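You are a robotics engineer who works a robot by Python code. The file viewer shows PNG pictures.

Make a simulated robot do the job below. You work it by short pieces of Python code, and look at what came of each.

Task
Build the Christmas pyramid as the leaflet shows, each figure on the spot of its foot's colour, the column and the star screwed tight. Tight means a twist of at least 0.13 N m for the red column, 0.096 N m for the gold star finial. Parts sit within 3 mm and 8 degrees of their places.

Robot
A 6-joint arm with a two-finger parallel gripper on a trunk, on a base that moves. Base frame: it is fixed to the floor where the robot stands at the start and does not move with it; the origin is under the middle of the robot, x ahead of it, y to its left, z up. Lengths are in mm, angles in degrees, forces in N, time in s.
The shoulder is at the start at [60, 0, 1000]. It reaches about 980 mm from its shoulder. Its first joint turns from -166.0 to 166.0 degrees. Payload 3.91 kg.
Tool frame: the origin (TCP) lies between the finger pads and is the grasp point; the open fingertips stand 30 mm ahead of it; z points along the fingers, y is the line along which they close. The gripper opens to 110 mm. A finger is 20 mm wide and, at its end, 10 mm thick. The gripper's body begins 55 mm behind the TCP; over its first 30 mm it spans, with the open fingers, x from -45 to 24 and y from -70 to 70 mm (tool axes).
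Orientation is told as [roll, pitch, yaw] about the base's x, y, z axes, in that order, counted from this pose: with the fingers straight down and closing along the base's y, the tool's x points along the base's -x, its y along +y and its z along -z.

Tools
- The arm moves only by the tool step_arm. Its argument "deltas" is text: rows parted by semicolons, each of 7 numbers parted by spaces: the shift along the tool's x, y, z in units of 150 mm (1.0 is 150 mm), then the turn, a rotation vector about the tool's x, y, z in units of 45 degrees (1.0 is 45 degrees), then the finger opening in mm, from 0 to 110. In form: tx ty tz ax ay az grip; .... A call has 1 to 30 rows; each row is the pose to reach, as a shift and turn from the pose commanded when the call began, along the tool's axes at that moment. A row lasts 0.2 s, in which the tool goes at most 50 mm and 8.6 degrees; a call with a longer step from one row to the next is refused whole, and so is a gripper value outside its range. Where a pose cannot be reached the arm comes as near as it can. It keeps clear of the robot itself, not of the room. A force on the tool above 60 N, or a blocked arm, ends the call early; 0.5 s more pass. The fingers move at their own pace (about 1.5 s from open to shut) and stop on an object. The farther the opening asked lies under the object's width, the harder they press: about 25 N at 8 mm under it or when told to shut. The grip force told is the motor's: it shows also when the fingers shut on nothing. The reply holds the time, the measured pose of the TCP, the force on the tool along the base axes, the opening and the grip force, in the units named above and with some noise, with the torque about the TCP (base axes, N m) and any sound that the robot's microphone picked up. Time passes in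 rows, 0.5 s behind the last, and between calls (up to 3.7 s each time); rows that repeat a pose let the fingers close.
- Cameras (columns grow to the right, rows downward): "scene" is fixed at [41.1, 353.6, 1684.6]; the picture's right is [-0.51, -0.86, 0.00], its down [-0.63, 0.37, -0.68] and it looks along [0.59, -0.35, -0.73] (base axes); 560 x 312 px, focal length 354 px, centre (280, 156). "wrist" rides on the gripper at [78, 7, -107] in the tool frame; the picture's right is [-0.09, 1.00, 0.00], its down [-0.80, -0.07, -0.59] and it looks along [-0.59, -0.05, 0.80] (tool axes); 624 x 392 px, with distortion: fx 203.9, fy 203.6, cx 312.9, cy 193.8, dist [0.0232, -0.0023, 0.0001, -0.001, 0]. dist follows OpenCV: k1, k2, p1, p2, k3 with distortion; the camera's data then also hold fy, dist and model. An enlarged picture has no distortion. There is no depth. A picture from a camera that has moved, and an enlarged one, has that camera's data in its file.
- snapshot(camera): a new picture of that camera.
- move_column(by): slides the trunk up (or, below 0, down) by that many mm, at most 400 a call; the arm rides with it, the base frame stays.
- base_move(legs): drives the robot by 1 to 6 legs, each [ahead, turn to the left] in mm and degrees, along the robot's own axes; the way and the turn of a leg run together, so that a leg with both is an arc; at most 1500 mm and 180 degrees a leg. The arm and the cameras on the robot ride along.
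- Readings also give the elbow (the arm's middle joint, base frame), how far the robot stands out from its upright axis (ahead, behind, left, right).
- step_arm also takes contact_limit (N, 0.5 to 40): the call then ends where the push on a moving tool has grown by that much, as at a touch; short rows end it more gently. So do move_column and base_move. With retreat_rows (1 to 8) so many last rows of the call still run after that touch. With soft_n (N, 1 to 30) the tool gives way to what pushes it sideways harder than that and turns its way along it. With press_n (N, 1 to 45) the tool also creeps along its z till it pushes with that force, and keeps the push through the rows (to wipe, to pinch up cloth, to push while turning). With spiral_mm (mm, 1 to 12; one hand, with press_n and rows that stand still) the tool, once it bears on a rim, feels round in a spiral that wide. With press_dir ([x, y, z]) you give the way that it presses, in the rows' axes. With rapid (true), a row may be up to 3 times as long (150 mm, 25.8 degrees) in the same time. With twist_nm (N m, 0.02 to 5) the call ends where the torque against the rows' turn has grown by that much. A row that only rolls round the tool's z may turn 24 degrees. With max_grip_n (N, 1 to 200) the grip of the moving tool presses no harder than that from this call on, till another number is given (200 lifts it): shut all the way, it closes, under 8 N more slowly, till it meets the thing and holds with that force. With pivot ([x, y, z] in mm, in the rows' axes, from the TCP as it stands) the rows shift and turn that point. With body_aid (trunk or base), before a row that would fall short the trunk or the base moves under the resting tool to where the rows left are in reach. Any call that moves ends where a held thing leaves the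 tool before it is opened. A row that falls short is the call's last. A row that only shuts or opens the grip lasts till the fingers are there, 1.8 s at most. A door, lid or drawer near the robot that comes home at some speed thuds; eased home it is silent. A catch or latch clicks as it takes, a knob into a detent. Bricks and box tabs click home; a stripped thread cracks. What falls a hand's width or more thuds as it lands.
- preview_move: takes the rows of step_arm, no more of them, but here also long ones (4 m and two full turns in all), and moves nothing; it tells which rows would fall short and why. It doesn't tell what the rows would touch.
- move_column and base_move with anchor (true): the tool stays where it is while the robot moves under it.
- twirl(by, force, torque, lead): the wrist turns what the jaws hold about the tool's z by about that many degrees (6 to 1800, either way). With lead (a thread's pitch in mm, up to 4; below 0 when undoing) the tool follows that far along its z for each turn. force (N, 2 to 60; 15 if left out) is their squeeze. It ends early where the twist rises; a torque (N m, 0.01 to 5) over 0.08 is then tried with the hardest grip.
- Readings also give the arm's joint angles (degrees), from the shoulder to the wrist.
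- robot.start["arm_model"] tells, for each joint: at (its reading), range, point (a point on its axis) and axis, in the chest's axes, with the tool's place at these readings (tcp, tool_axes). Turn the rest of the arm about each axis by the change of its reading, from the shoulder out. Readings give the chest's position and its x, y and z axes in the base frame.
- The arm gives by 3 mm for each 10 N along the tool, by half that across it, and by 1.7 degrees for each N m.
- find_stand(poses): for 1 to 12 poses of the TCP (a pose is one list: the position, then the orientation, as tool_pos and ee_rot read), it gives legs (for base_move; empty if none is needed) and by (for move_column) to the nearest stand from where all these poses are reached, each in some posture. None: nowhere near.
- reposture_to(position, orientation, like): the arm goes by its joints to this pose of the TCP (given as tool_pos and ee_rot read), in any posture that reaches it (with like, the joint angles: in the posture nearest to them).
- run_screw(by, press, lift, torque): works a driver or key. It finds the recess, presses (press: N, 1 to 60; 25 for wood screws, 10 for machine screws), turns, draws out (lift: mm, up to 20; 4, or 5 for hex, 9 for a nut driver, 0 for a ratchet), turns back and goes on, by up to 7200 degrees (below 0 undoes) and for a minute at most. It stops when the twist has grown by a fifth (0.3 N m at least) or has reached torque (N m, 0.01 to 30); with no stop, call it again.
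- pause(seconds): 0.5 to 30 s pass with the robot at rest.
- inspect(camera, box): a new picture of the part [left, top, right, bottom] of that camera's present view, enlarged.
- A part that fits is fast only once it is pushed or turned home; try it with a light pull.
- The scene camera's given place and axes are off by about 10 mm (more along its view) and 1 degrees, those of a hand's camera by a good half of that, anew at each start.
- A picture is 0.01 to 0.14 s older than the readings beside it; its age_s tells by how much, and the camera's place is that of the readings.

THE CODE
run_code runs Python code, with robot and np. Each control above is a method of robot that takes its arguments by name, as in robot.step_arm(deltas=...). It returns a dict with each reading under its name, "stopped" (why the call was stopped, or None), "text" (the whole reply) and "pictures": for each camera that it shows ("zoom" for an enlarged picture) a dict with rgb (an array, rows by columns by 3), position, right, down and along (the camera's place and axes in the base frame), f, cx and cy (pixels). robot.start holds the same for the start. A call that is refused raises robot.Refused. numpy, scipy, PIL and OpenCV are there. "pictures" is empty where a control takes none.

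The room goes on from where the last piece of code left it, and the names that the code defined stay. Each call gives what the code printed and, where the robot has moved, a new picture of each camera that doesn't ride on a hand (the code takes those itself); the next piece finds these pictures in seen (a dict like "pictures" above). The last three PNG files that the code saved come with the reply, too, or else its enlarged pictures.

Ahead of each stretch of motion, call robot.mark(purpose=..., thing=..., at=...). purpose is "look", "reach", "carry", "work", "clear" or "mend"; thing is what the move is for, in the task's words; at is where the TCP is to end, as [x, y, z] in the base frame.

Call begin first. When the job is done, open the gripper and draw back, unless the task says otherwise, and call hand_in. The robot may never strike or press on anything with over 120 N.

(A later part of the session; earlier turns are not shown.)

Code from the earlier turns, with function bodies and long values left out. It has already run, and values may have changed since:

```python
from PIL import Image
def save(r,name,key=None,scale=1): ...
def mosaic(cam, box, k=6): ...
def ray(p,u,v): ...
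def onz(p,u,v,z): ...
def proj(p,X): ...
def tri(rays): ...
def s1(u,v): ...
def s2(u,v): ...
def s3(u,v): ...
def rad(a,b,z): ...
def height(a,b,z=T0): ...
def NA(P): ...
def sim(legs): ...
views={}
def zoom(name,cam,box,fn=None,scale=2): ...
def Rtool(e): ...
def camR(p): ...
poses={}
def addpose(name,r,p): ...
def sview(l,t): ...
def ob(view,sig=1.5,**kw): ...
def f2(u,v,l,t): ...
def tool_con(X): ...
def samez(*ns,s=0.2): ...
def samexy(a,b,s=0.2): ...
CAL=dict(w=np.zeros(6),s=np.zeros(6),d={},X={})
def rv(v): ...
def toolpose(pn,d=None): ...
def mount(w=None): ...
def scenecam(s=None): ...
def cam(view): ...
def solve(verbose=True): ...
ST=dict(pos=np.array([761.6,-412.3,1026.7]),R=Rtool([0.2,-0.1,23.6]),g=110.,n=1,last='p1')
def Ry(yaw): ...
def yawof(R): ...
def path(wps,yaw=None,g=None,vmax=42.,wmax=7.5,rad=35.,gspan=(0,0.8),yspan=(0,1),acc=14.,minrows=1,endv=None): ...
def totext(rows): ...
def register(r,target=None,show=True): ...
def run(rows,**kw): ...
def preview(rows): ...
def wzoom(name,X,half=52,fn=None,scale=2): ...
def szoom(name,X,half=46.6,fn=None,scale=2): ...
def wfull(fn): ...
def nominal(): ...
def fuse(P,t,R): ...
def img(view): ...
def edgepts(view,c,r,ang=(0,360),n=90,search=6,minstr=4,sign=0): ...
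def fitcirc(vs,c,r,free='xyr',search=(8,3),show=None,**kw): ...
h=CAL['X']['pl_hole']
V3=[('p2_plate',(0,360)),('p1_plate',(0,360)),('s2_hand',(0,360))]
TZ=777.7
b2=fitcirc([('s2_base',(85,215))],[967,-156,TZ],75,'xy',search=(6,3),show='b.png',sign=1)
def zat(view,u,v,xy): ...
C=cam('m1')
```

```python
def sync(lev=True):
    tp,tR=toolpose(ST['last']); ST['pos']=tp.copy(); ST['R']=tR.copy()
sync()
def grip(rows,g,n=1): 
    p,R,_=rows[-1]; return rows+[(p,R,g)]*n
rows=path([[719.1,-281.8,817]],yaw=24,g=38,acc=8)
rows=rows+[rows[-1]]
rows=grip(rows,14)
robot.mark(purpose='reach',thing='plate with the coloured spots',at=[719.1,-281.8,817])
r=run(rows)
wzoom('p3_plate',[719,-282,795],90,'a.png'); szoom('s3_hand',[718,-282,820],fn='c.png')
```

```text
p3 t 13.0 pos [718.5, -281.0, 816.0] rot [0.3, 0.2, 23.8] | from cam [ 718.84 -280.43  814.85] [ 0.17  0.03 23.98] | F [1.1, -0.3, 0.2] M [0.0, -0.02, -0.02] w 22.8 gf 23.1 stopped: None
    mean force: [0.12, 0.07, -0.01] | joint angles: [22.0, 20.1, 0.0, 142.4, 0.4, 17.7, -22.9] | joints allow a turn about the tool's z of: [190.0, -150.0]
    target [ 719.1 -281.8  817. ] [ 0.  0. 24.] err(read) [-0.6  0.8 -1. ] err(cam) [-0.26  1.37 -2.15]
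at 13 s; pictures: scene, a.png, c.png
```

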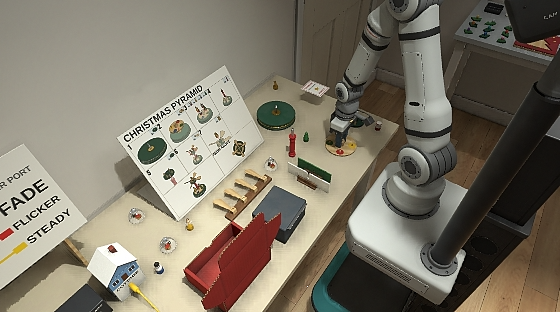

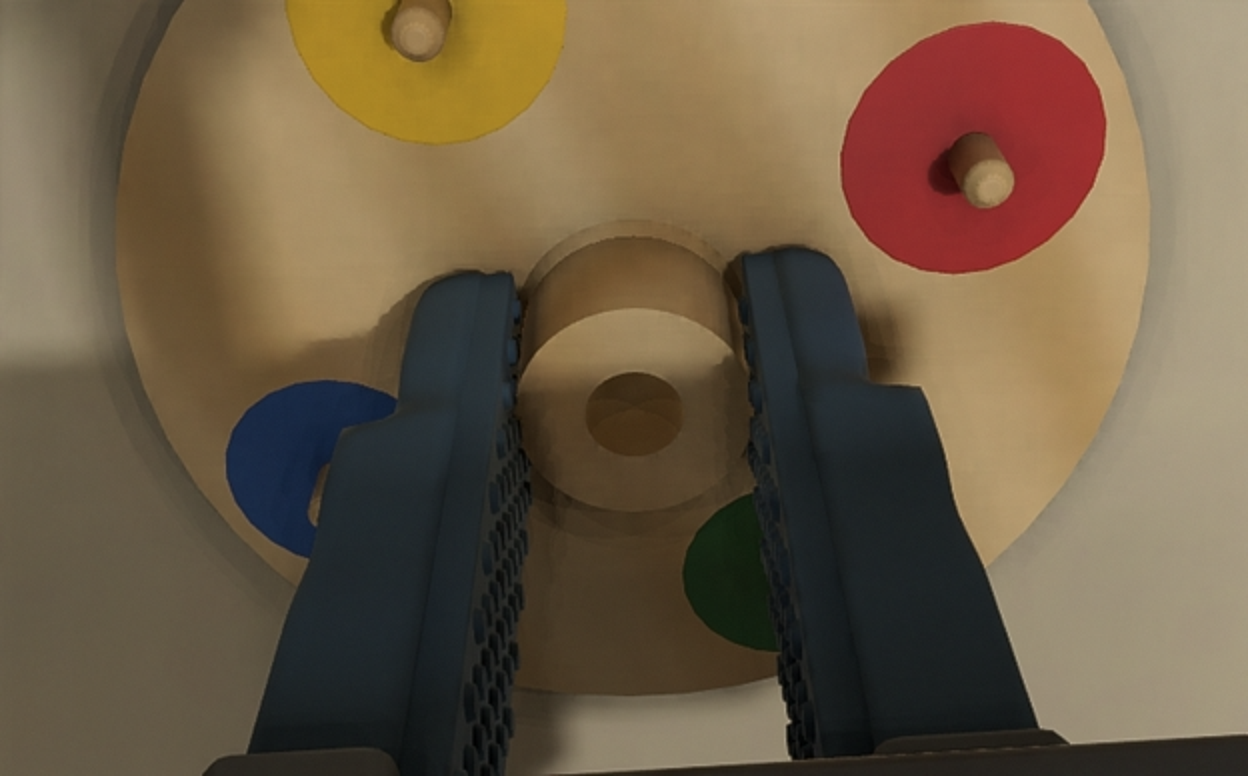

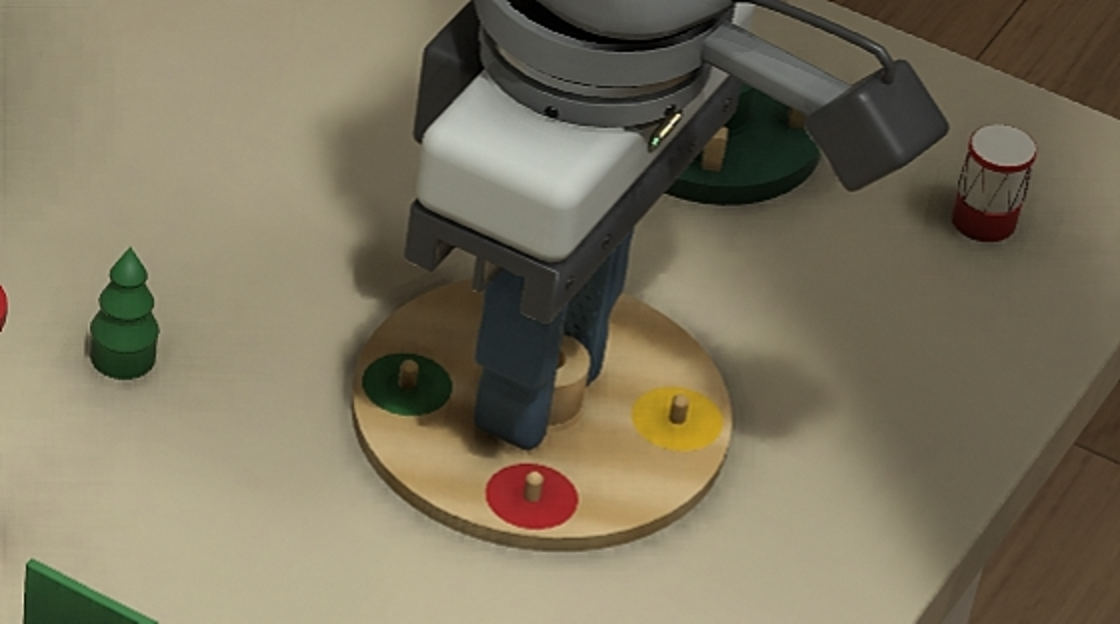

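```python
def intool(X,pn=None):
    tp,tR=toolpose(pn or ST['last']); return tR.T@(np.array(X[:3])-tp)
_reg=register
def register(r,target=None,show=True):
    out=_reg(r,target,show); fuse(poses[out[0]],*CAL['nom']); return out
fuse(poses['p3'],*CAL['nom'])
x=fitcirc('p3_plate',[719,-281.3,801.5],12,'xyz',search=(6,2.5)); print(intool(x))
x=fitcirc('p3_plate',x[:3],5,'xy',search=(4,2.5)); print(intool(x))
x=fitcirc('p3_plate',[719,-281.3,783.5],56,'xyz',search=(8,2.5),ang=(-90,140)); print(intool(x))
ST['pos']=(ST['pos']+2*toolpose('p3')[0])/3
SP0=np.array([967.0,-156.1])
rows=path([[722,-280,905],[SP0[0],SP0[1],912],[SP0[0],SP0[1],890]],yaw=24,rad=55)
print(len(rows),[np.round(r_[0]) for r_ in rows]); preview(rows)
robot.mark(purpose='carry',thing='plate with the coloured spots',at=[967,-156,844])
r=run(rows)
wzoom('p4_plate',[967,-156,835],120,'a.png'); szoom('s4_hand',[967,-156,845],fn='c.png'); wfull('b.png')
```

```text
circle [ 718.17 -280.91  800.68   12.  ] n 81 inl 72 med 0.12
[ 0.42 -0.04 14.68]
circle [ 718.19 -280.89  800.68    5.  ] n 90 inl 85 med 0.13
[ 0.39 -0.03 14.68]
circle [ 718.16 -280.81  782.63   56.  ] n 66 inl 63 med 0.14
[ 0.36 -0.01 32.73]
12 [array([ 719., -281.,  822.]), array([ 720., -281.,  842.]), array([ 724., -279.,  875.]), array([ 748., -267.,  902.]), array([ 783., -249.,  907.]), array([ 818., -231.,  908.]), array([ 854., -213.,  909.]), array([ 889., -196.,  910.]), array([ 924., -178.,  911.]), array([ 953., -163.,  908.]), array([ 967., -156.,  897.]), array([ 967., -156.,  890.])]
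every row is in reach
p4 t 15.8 pos [967.3, -155.8, 891.2] rot [0.3, 0.2, 23.8] | from cam [ 969.23 -156.48  889.73] [ 0.24  0.03 24.09] | F [-0.8, 1.0, -0.4] M [0.03, 0.01, 0.02] w 22.8 gf 23.3 stopped: None
    joint angles: [10.4, 37.0, 0.0, 91.4, 0.3, 51.7, -11.0] | joints allow a turn about the tool's z of: [180.0, -160.0]
    target [ 967.  -156.1  890. ] [ 0.  0. 24.] err(read) [ 1.21 -0.14  0.4 ] err(cam) [ 2.23 -0.38 -0.27]
at 16 s; pictures: scene, a.png, c.png, b.png
```

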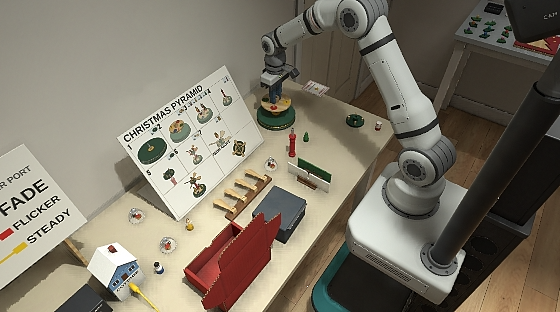

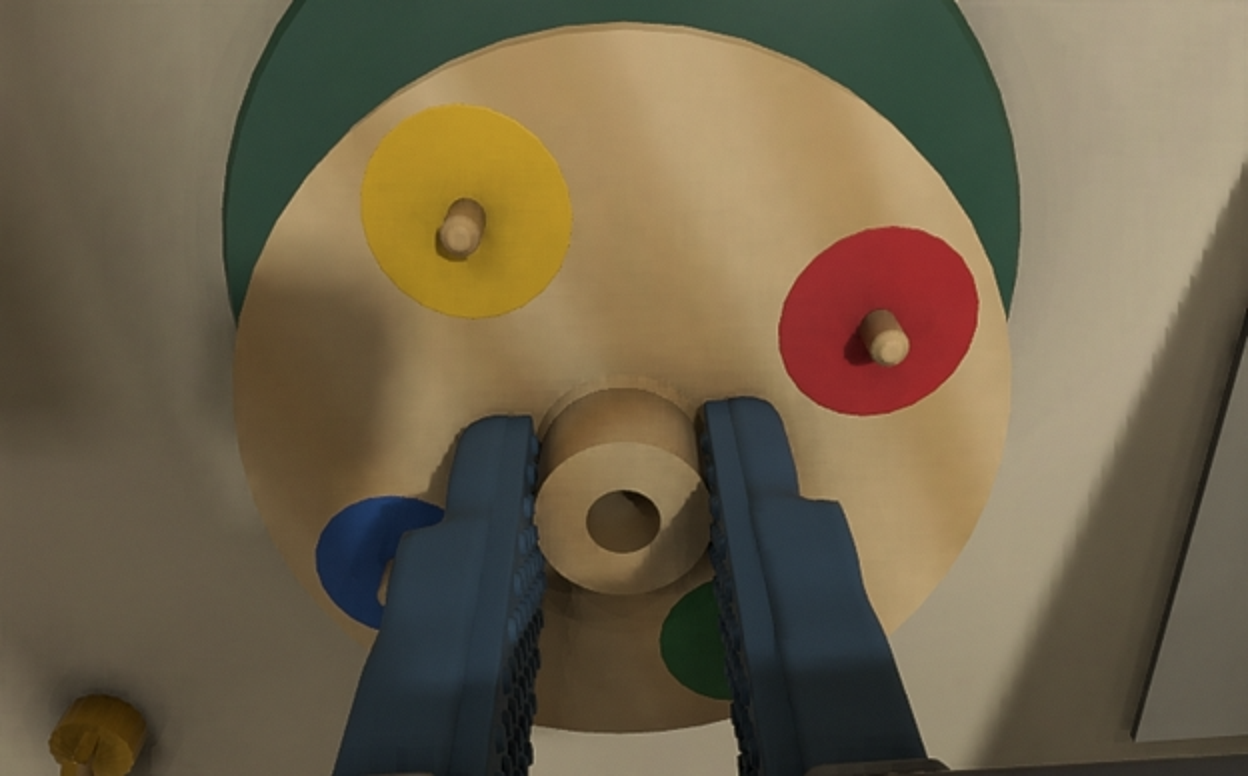

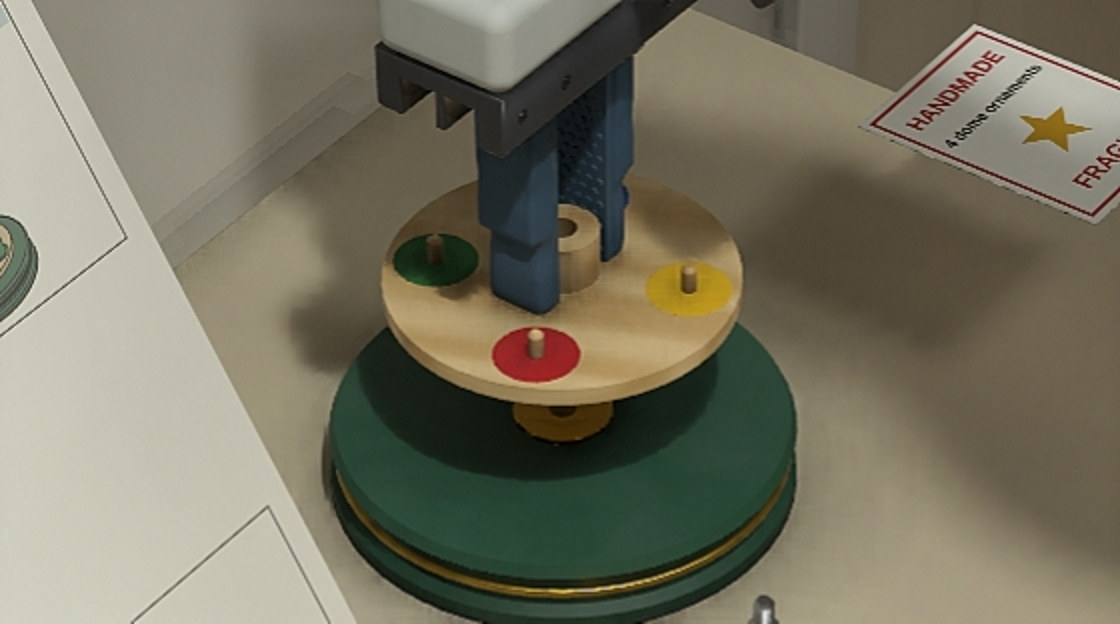

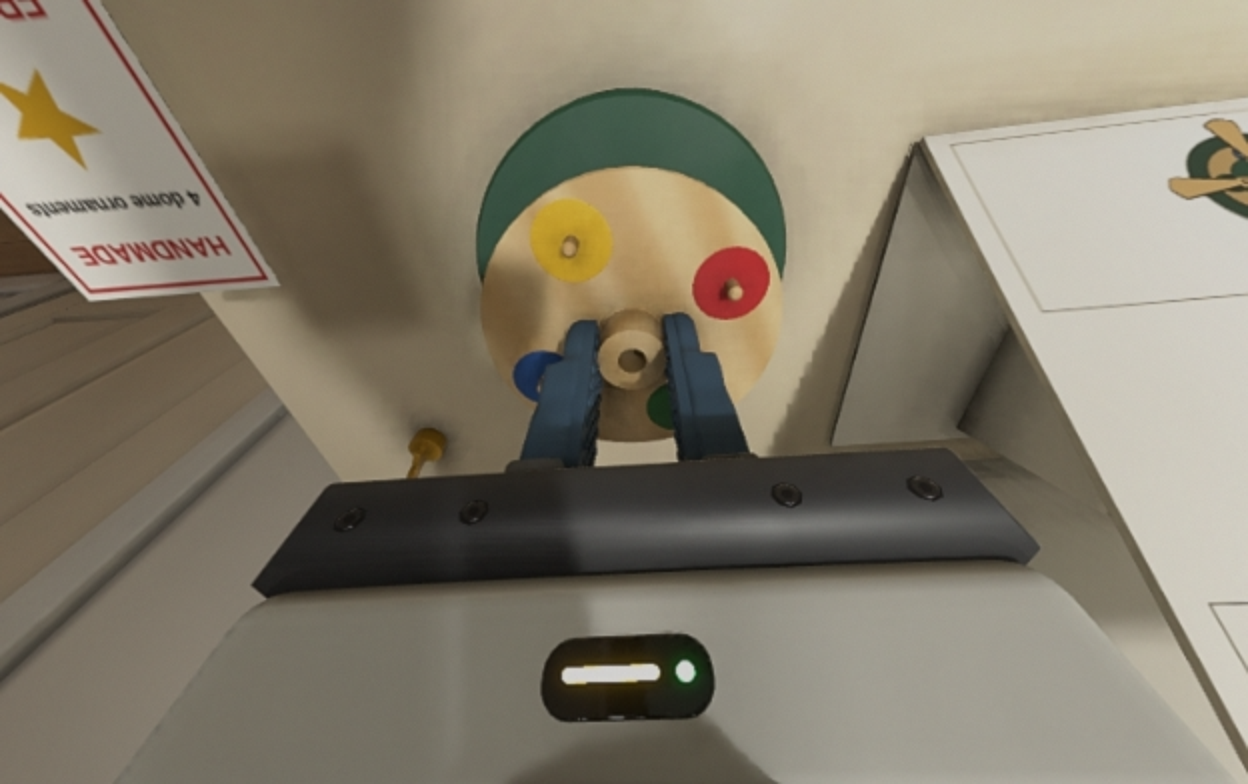

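```python
wzoom('p4_base',[935,-170,810],110,'a.png')
wzoom('p4_card',[985,-330,854],100,'b.png')
wzoom('p4_leaf',[890,-40,800],70,'c.png')
x=fitcirc('p4_plate',[967,-156,875.5],12,'xyz',search=(6,2.5)); print(intool(x))
x2=fitcirc([('p4_plate',(-90,140)),('s4_hand',(20,110)),('s4_hand',(200,290))],x[:3]-[0,0,18],56,'xyz',search=(6,2.5)); print(intool(x2))
xb=fitcirc([('p4_base',(130,280)),('s2_base',(-120,60))],[967,-156,803],74,'xyzr',search=(8,2.5),sign=1)
xb=fitcirc([('p4_base',(170,240)),('s2_base',(85,215)),('fR',(170,260))],[967,-156,779],75,'xyz',search=(8,2.5),sign=1)
```

```text
circle [ 967.79 -156.4   875.71   12.  ] n 88 inl 82 med 0.12
[ 0.42 -0.05 14.69]
circle [ 967.31 -157.06  858.95   56.  ] n 219 inl 201 med 0.19
[ 1.09 -0.53 31.46]
circle [ 966.32 -155.95  804.09   73.54] n 172 inl 145 med 0.33
circle [ 967.23 -155.77  778.72   75.  ] n 229 inl 203 med 0.25
at 16 s; pictures: a.png, b.png, c.png
```

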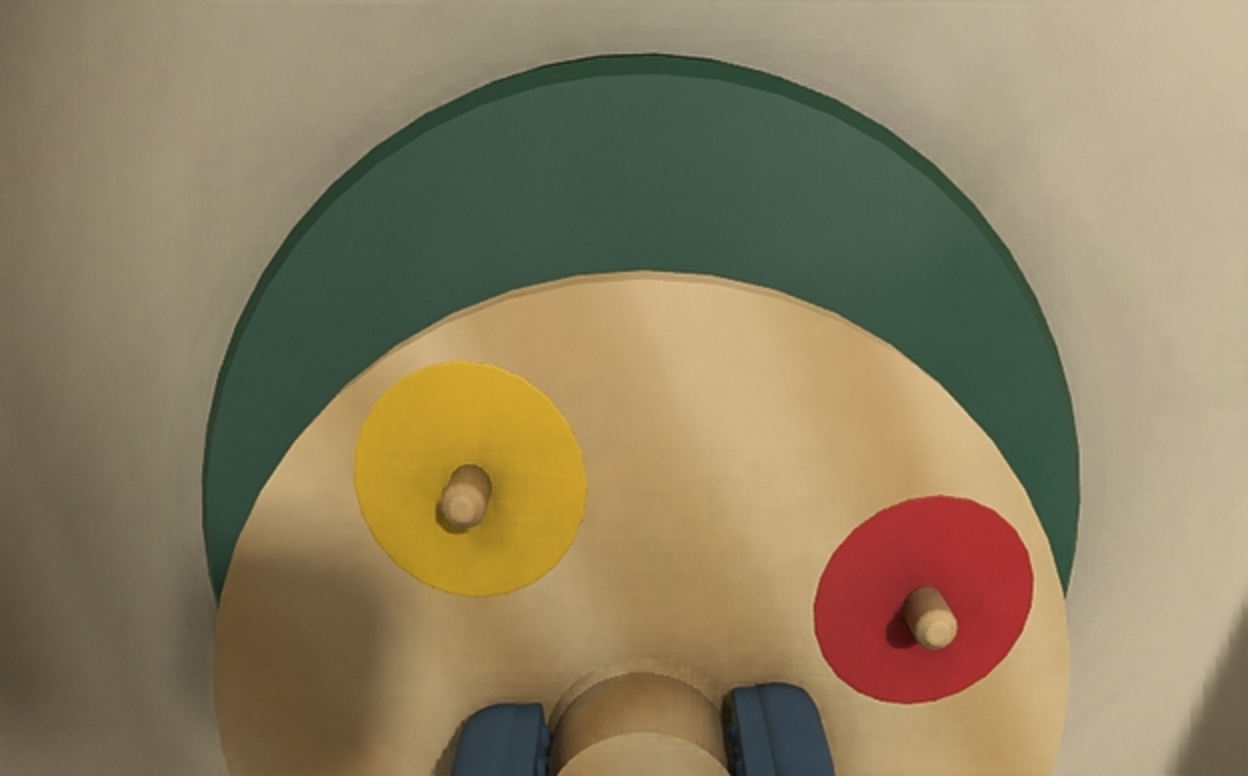

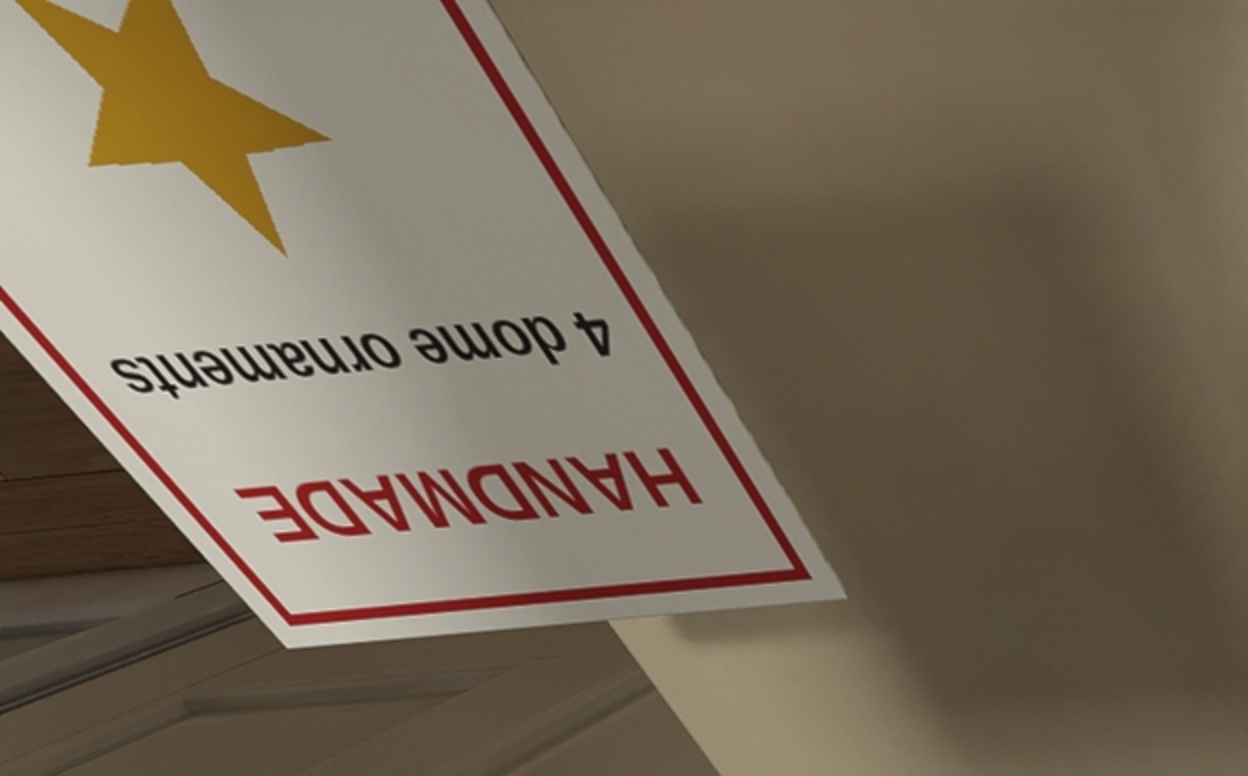

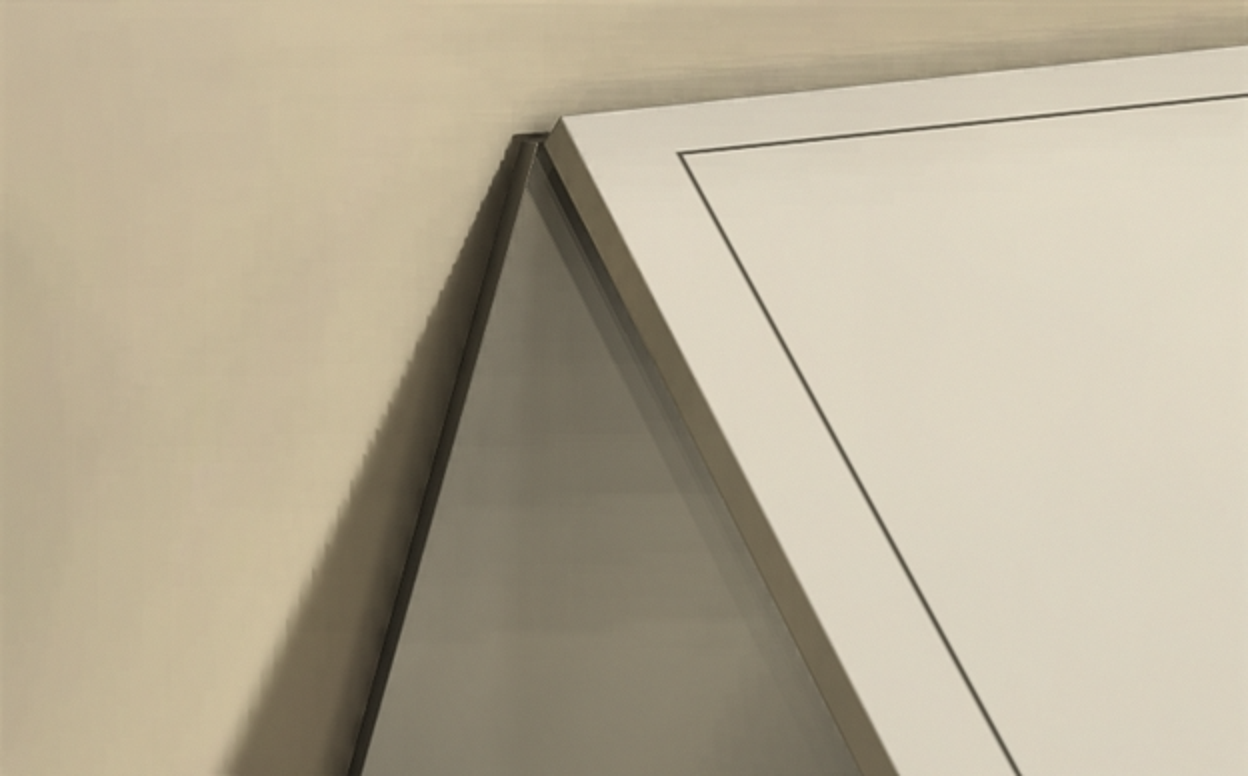

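```python
ob('p4_card',card3=(848,598),card4=(288,649),sig=2.5); ob('s2_base',card3=(860,110),card4=(976,8),card2=(1098,208),sig=1.5); ob('s4_hand',card3=(858,126),card4=(974,24),card2=(1096,224),sig=1.5)
samez('card1','card2','card3','card4',s=0.3)
ob('p4_leaf',leafR=(563,117),sig=2.5); ob('m1',leafR=(925,490),sig=1.2)
ob('p4_base',T_ply=(462,511),T_plr=(936,631)); ob('s4_hand',T_ply=(689,271),T_plr=(536,335),T_c2=(501,155),T_d2=(506,95),sig=2)
ob('p3_plate',T_ply=(417,37),T_plr=(990,186),sig=2); ob('s3_hand',T_ply=(680,400),T_plr=(534,478),T_c2=(546,322),T_d2=(557,268),sig=2)
solve(); print(CAL['d'],toolpose('p4')[0],yawof(toolpose('p4')[1]))
x=fitcirc('p4_plate',[967,-156,875.5],12,'xyz',search=(6,2.5)); print(intool(x))
x2=fitcirc([('p4_plate',(-90,140)),('s4_hand',(20,110)),('s4_hand',(200,290))],x[:3]-[0,0,18],56,'xyz',search=(6,2.5)); print(intool(x2))
xb=fitcirc([('p4_base',(130,280)),('s2_base',(-120,60))],[967,-156,803],74,'xyzr',search=(8,2.5),sign=1)
xb=fitcirc([('p4_base',(130,280))],[967,-156,802],75,'xyz',search=(8,2.5),sign=1)
xb=fitcirc([('s2_base',(85,215)),('fR',(170,260))],[967,-156,779],75,'xyz',search=(8,2.5),sign=1)
```

```text
wrist [-2.33 -2.89  2.46 -0.08  0.33 -0.28] +- [0.3  0.2  0.31 0.07 0.11 0.06]
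scene [ 4.4   1.57 -7.57  0.18 -0.25  0.29] +- [1.48 2.47 1.77 0.11 0.08 0.08]
rms 0.5434412323452728
  out m4 T_c2 [-2.94 -0.66]
{'p0': array([-0.26,  0.16,  0.11,  0.09, -0.02,  0.02]), 'p1': array([ 0.21,  0.45, -0.42, -0.03, -0.1 , -0.  ]), 'p2': array([-0.17, -0.39, -0.11, -0.07,  0.05,  0.11]), 'p3': array([ 0.3 ,  0.06,  0.19, -0.01,  0.04, -0.02]), 'p4': array([-0.08, -0.27,  0.18,  0.  ,  0.02, -0.02])} [ 968.1  -156.53  890.56] [ 0.3   0.17 23.87]
circle [ 967.76 -156.66  875.76   12.  ] n 88 inl 82 med 0.14
[ 0.32 -0.06 14.81]
circle [ 967.51 -156.56  857.67   56.  ] n 239 inl 234 med 0.14
[ 0.45  0.04 32.9 ]
circle [ 966.59 -156.03  801.76   74.29] n 177 inl 147 med 0.33
circle [ 967.09 -155.87  798.73   75.  ] n 90 inl 89 med 0.13
circle [ 966.8  -155.25  777.65   75.  ] n 153 inl 149 med 0.19
at 16 s; pictures: none, as the robot has not moved
```

```python
sync()
def line(ps,yaw=None,g=None):
    R=Ry(ST['yaw'] if yaw is None else yaw); ST['yaw_next']=ST['yaw'] if yaw is None else yaw
    return [(np.array(p,float),R,ST['g'] if g is None else g) for p in ps]
xy=np.array([967.3,-155.75])
rows=line([[*xy,z] for z in list(np.arange(886,846,-4.5))+[845,843.5,842,841]])
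robot.mark(purpose='carry',thing='plate with the coloured spots',at=[967,-156,844])
r=run(rows,contact_limit=5)
wzoom('p5_plate',[967,-156,815],100,'a.png'); szoom('s5_hand',[967,-156,825],fn='c.png')
```

```text
p5 t 19.0 pos [967.0, -158.0, 845.0] rot [-0.1, 0.0, 23.9] | from cam [ 966.6  -155.98  843.86] [-0.19 -0.32 23.97] | F [0.1, -1.2, 0.3] M [-0.01, 0.03, 0.0] w 22.8 gf 23.4 stopped: stopped in row 13: the force on the tool changed by as much as was asked; the commanded pose now lies on the row's line, as far along as the tool got
    joint angles: [10.3, 40.7, 0.0, 93.1, -0.2, 46.0, -10.6] | joints allow a turn about the tool's z of: [180.0, -160.0] | stopped in row 13: the force on the tool changed by as much as was asked; the commanded pose now lies on the row's line, as far along as the tool got
at 19 s; pictures: scene, a.png, c.png
```

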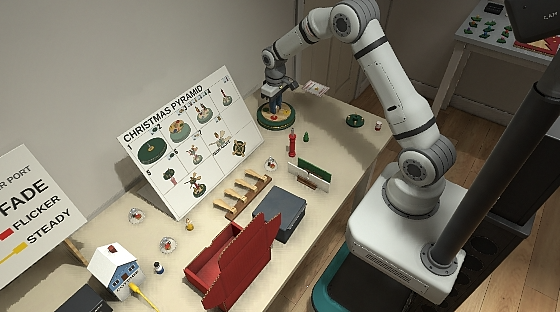

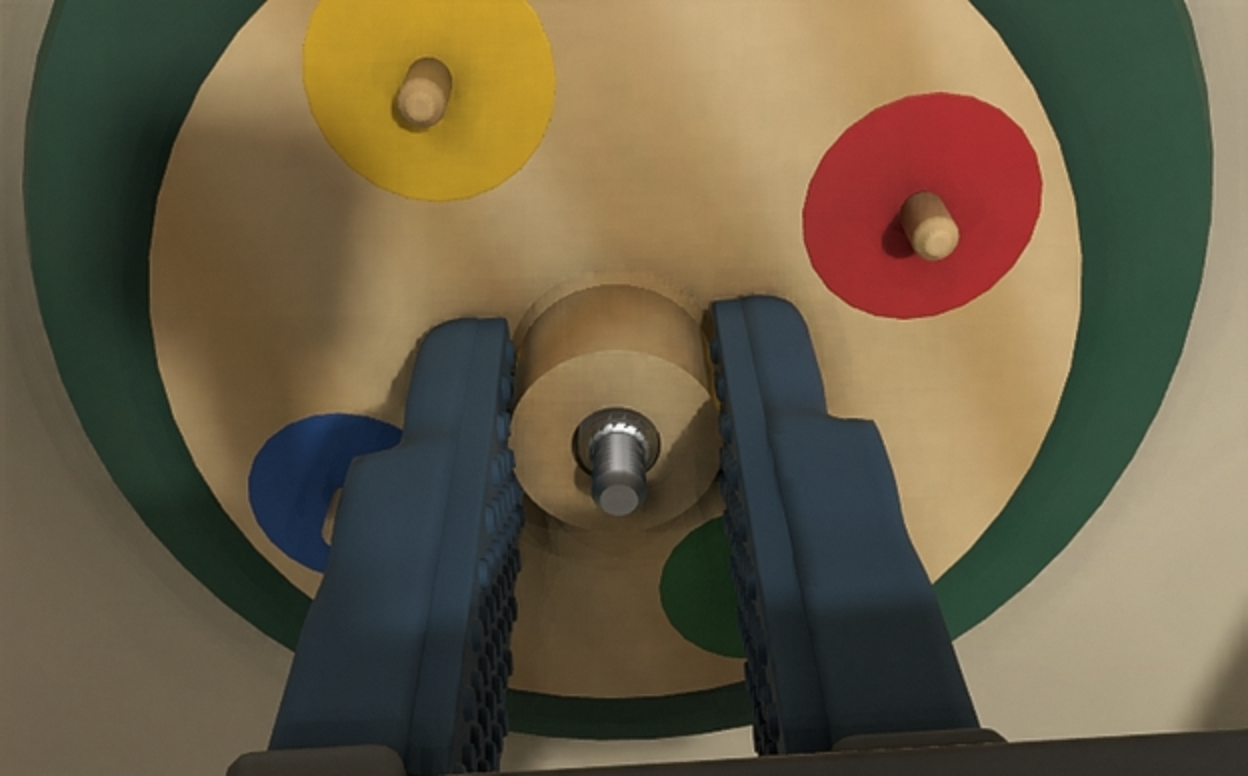

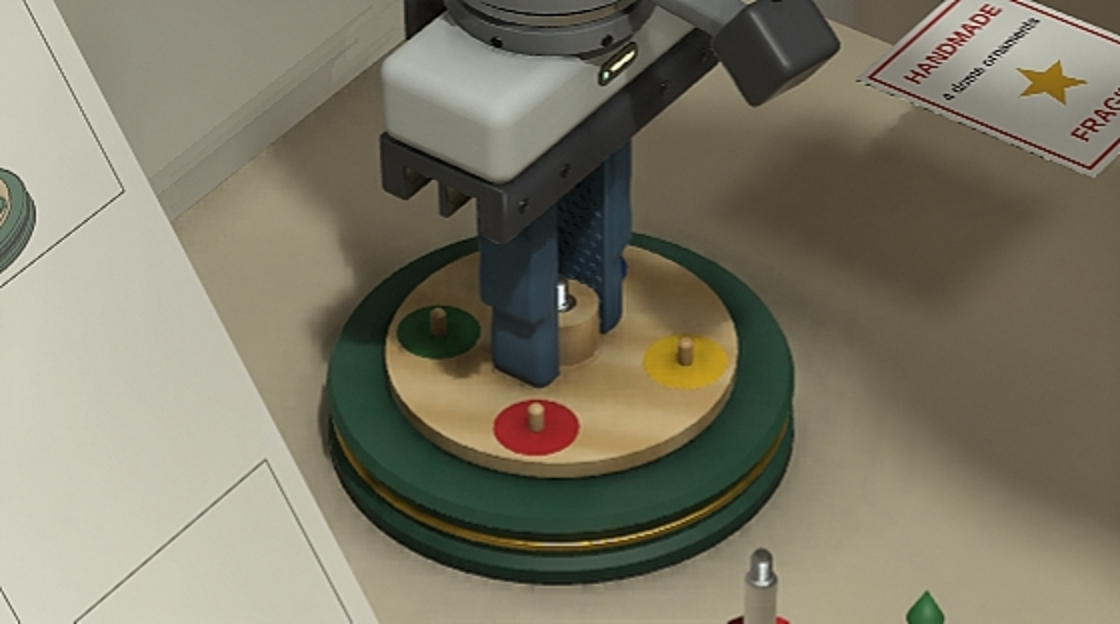

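```python
ob('p5_plate',sp_top=(620,498),pg_y=(421,105),pg_r=(937,241)); ob('s2_base',sp_top=(562,309),sig=1.5); ob('s5_hand',pg_y=(685,343),pg_r=(536,407),pg_g=(438,313),T_c2=(500,243),T_d2=(505,185),sig=1.8)
samez('pg_y','pg_r','pg_g')
solve(); print(CAL['d']['p5'],toolpose('p5')[0]); 
for n in ['sp_top','pg_y','pg_r','pg_g','drum_top']: print(n,CAL['X'][n],CAL['sd'][n])
sync()
def release(g): return [(ST['pos'].copy(),ST['R'].copy(),g)]
p0=ST['pos'].copy()
rel=release(36); ST['g']=36
D=CAL['X']['drum_top']
rows=rel+path([[p0[0],p0[1],915],[D[0],D[1],905],[D[0],D[1],865]],yaw=24,g=40,rad=45)
print(len(rows)); preview(rows)
robot.mark(purpose='clear',thing='plate with the coloured spots',at=[p0[0],p0[1],900])
k=4
first=rows[:k]
print([np.round(r_[0]) for r_ in rows])
```

```text
wrist [-2.33 -2.82  2.44 -0.06  0.33 -0.26] +- [0.29 0.2  0.31 0.07 0.1  0.06]
scene [ 5.08  1.92 -8.88  0.13 -0.26  0.27] +- [1.41 2.47 1.71 0.1  0.08 0.07]
rms 0.5683732189760825
  out m4 T_c2 [-3.07 -0.64]
  out s5_hand T_c2 [ 2.76 -0.94]
[ 0.23  0.46  0.01 -0.01  0.03 -0.04] [ 966.84 -156.6   844.29]
sp_top [ 967.44 -156.18  838.33] [0.75 0.42 0.96]
pg_y [ 940.64 -187.06  818.78] [0.55 0.44 0.88]
pg_r [ 936.63 -130.15  818.82] [0.52 0.47 0.87]
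pg_g [ 992.67 -126.31  818.78] [1.22 0.85 0.9 ]
drum_top [ 717.21 -451.92  809.01] [0.43 0.49 0.73]
16
every row is in reach
[array([ 967., -157.,  844.]), array([ 967., -157.,  851.]), array([ 967., -157.,  870.]), array([ 961., -163.,  901.]), array([ 938., -190.,  914.]), array([ 913., -220.,  913.]), array([ 888., -249.,  912.]), array([ 863., -279.,  911.]), array([ 838., -309.,  910.]), array([ 813., -338.,  909.]), array([ 788., -368.,  908.]), array([ 763., -398.,  907.]), array([ 738., -427.,  905.]), array([ 720., -448.,  890.]), array([ 717., -452.,  871.]), array([ 717., -452.,  865.])]
at 19 s; pictures: scene
```

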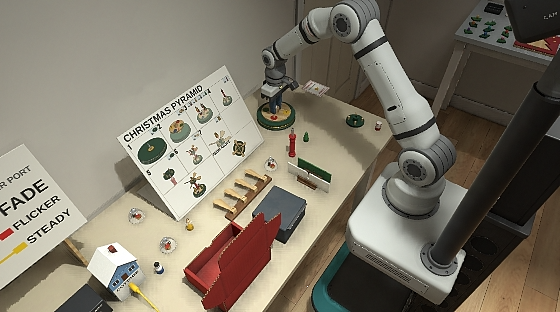

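```python
robot.mark(purpose='clear',thing='plate with the coloured spots',at=[p0[0],p0[1],895])
r=run(rel+path([[p0[0],p0[1],895]],yaw=24,g=38))
wzoom('p6_plate',[967,-156,815],85,'a.png'); szoom('s6_plate',[967,-156,825]); wzoom('p6_card',[985,-330,854],100); wzoom('p6_leaf',[890,-40,800],70)
robot.mark(purpose='reach',thing='drum figure',at=[D[0],D[1],814])
r=run(path([[945,-185,912],[D[0],D[1],905],[D[0],D[1],862]],yaw=24,g=38,rad=45))
wzoom('p7_drum',[D[0],D[1],800],60,'b.png'); wfull('c.png')
```

```text
p6 t 20.7 pos [966.3, -156.3, 895.2] rot [0.2, 0.1, 24.0] | from cam [ 966.74 -156.37  893.01] [ 0.26  0.04 23.99] | F [-0.1, -0.1, 0.0] M [0.02, -0.02, 0.0] w 38.0 gf 0.0 stopped: None
    joint angles: [10.4, 36.7, 0.0, 91.3, 0.2, 52.2, -11.0] | joints allow a turn about the tool's z of: [180.0, -160.0]
    target [ 966.84 -156.6   895.  ] [ 0.  0. 24.] err(read) [-0.34  0.24 -0.91] err(cam) [-0.1   0.24 -1.99]
p7 t 23.7 pos [716.8, -452.2, 864.3] rot [0.3, 0.1, 24.0] | from cam [ 716.08 -453.15  864.98] [ 0.29  0.13 23.95] | F [1.1, 0.2, 0.2] M [0.0, 0.03, 0.01] w 38.0 gf 0.1 stopped: None
    joint angles: [50.7, 15.8, 0.0, 135.1, 0.1, 29.4, -51.3] | joints allow a turn about the tool's z of: [220.0, -120.0]
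    target [ 717.21 -451.92  862.  ] [ 0.  0. 24.] err(read) [-0.76 -0.73  2.65] err(cam) [-1.13 -1.24  2.98]
at 24 s; pictures: scene, a.png, b.png, c.png
```

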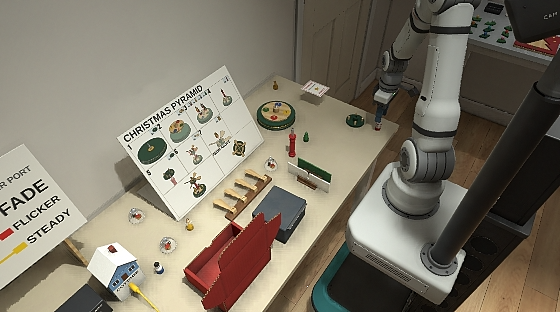

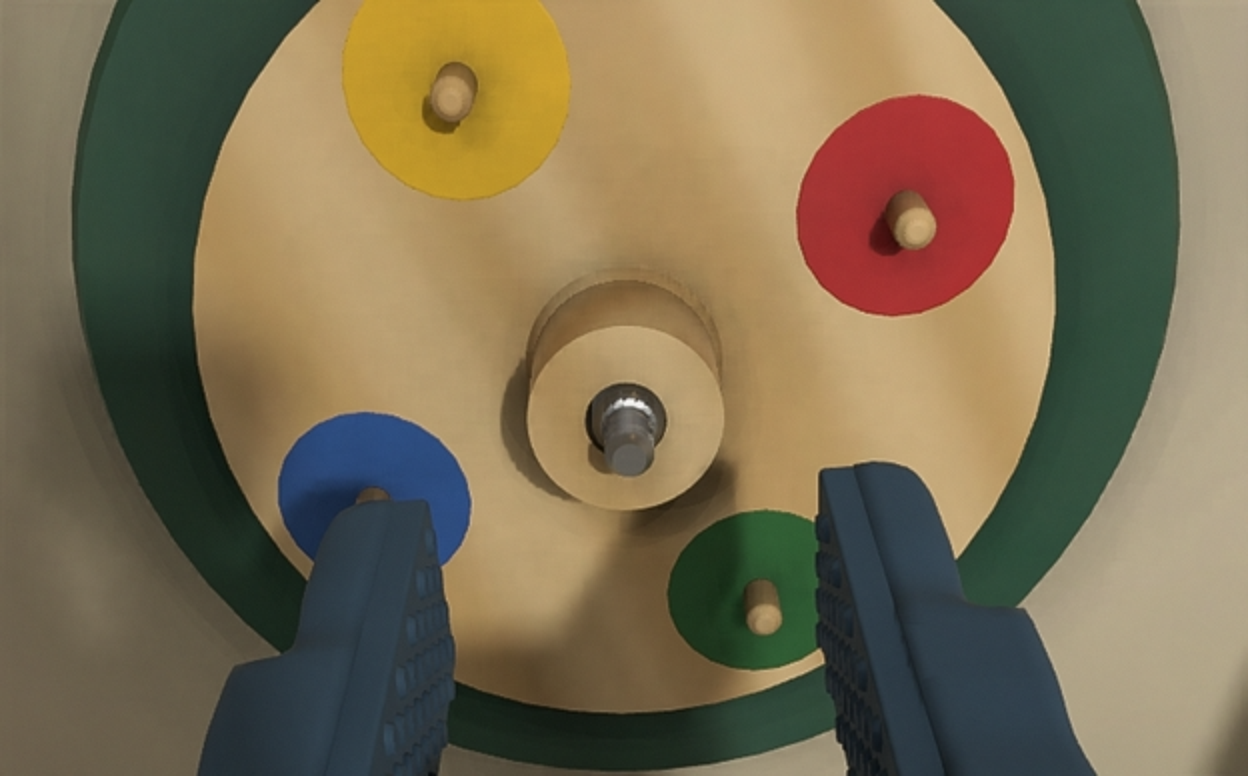

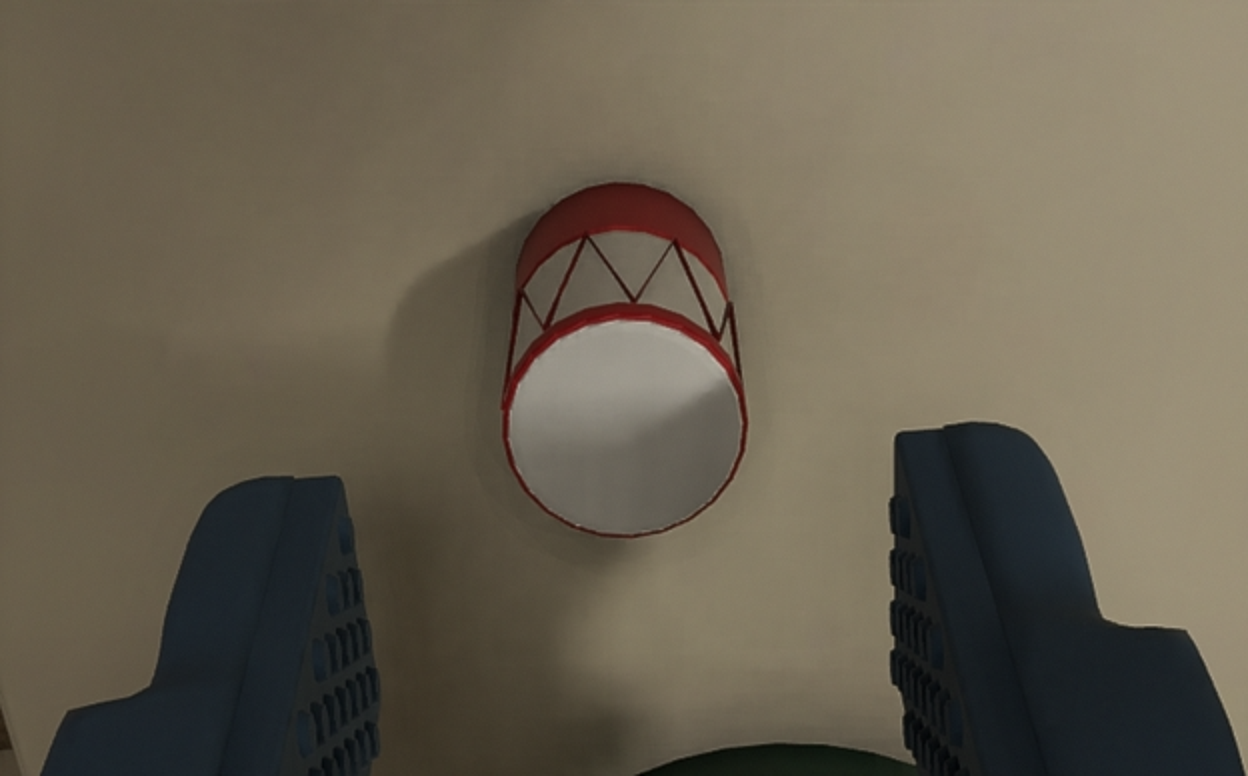

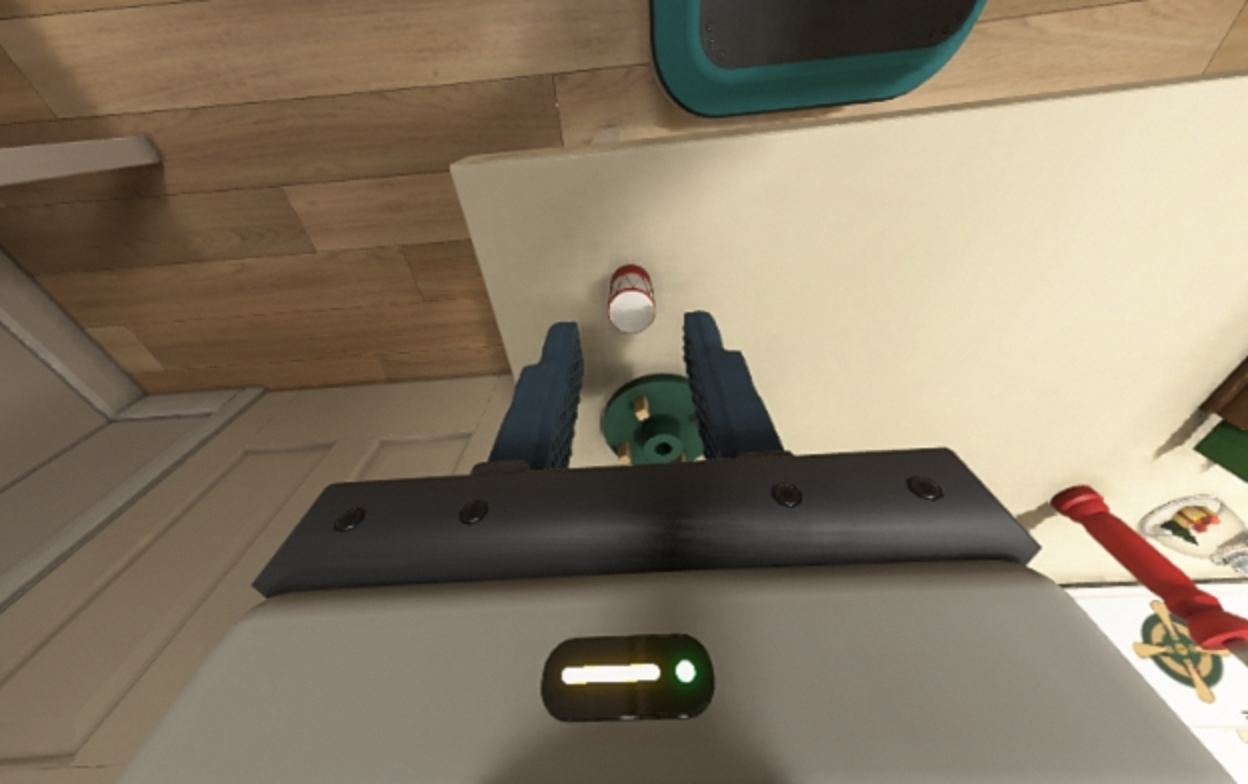

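```python
ob('p6_plate',sp_top=(629,459),pg_y=(452,101),pg_r=(915,231),pg_g=(764,622))
szoom('s7_hand',[740,-440,830],fn='a.png'); wzoom('p7_hub',[794,-405,800],60,'b.png')
Image.fromarray(views['s6_plate']['rgb']).resize((1120,624),Image.BICUBIC).save('c.png')
w2=robot.snapshot(camera='wrist')['pictures']['wrist']; print(w2['position'],poses['p7']['cpos'],w2['age_s'])
```

```text
[ 642.4 -478.8  972.2] [ 642.4 -478.8  972.2] 0.016
at 24 s; pictures: a.png, b.png, c.png
```

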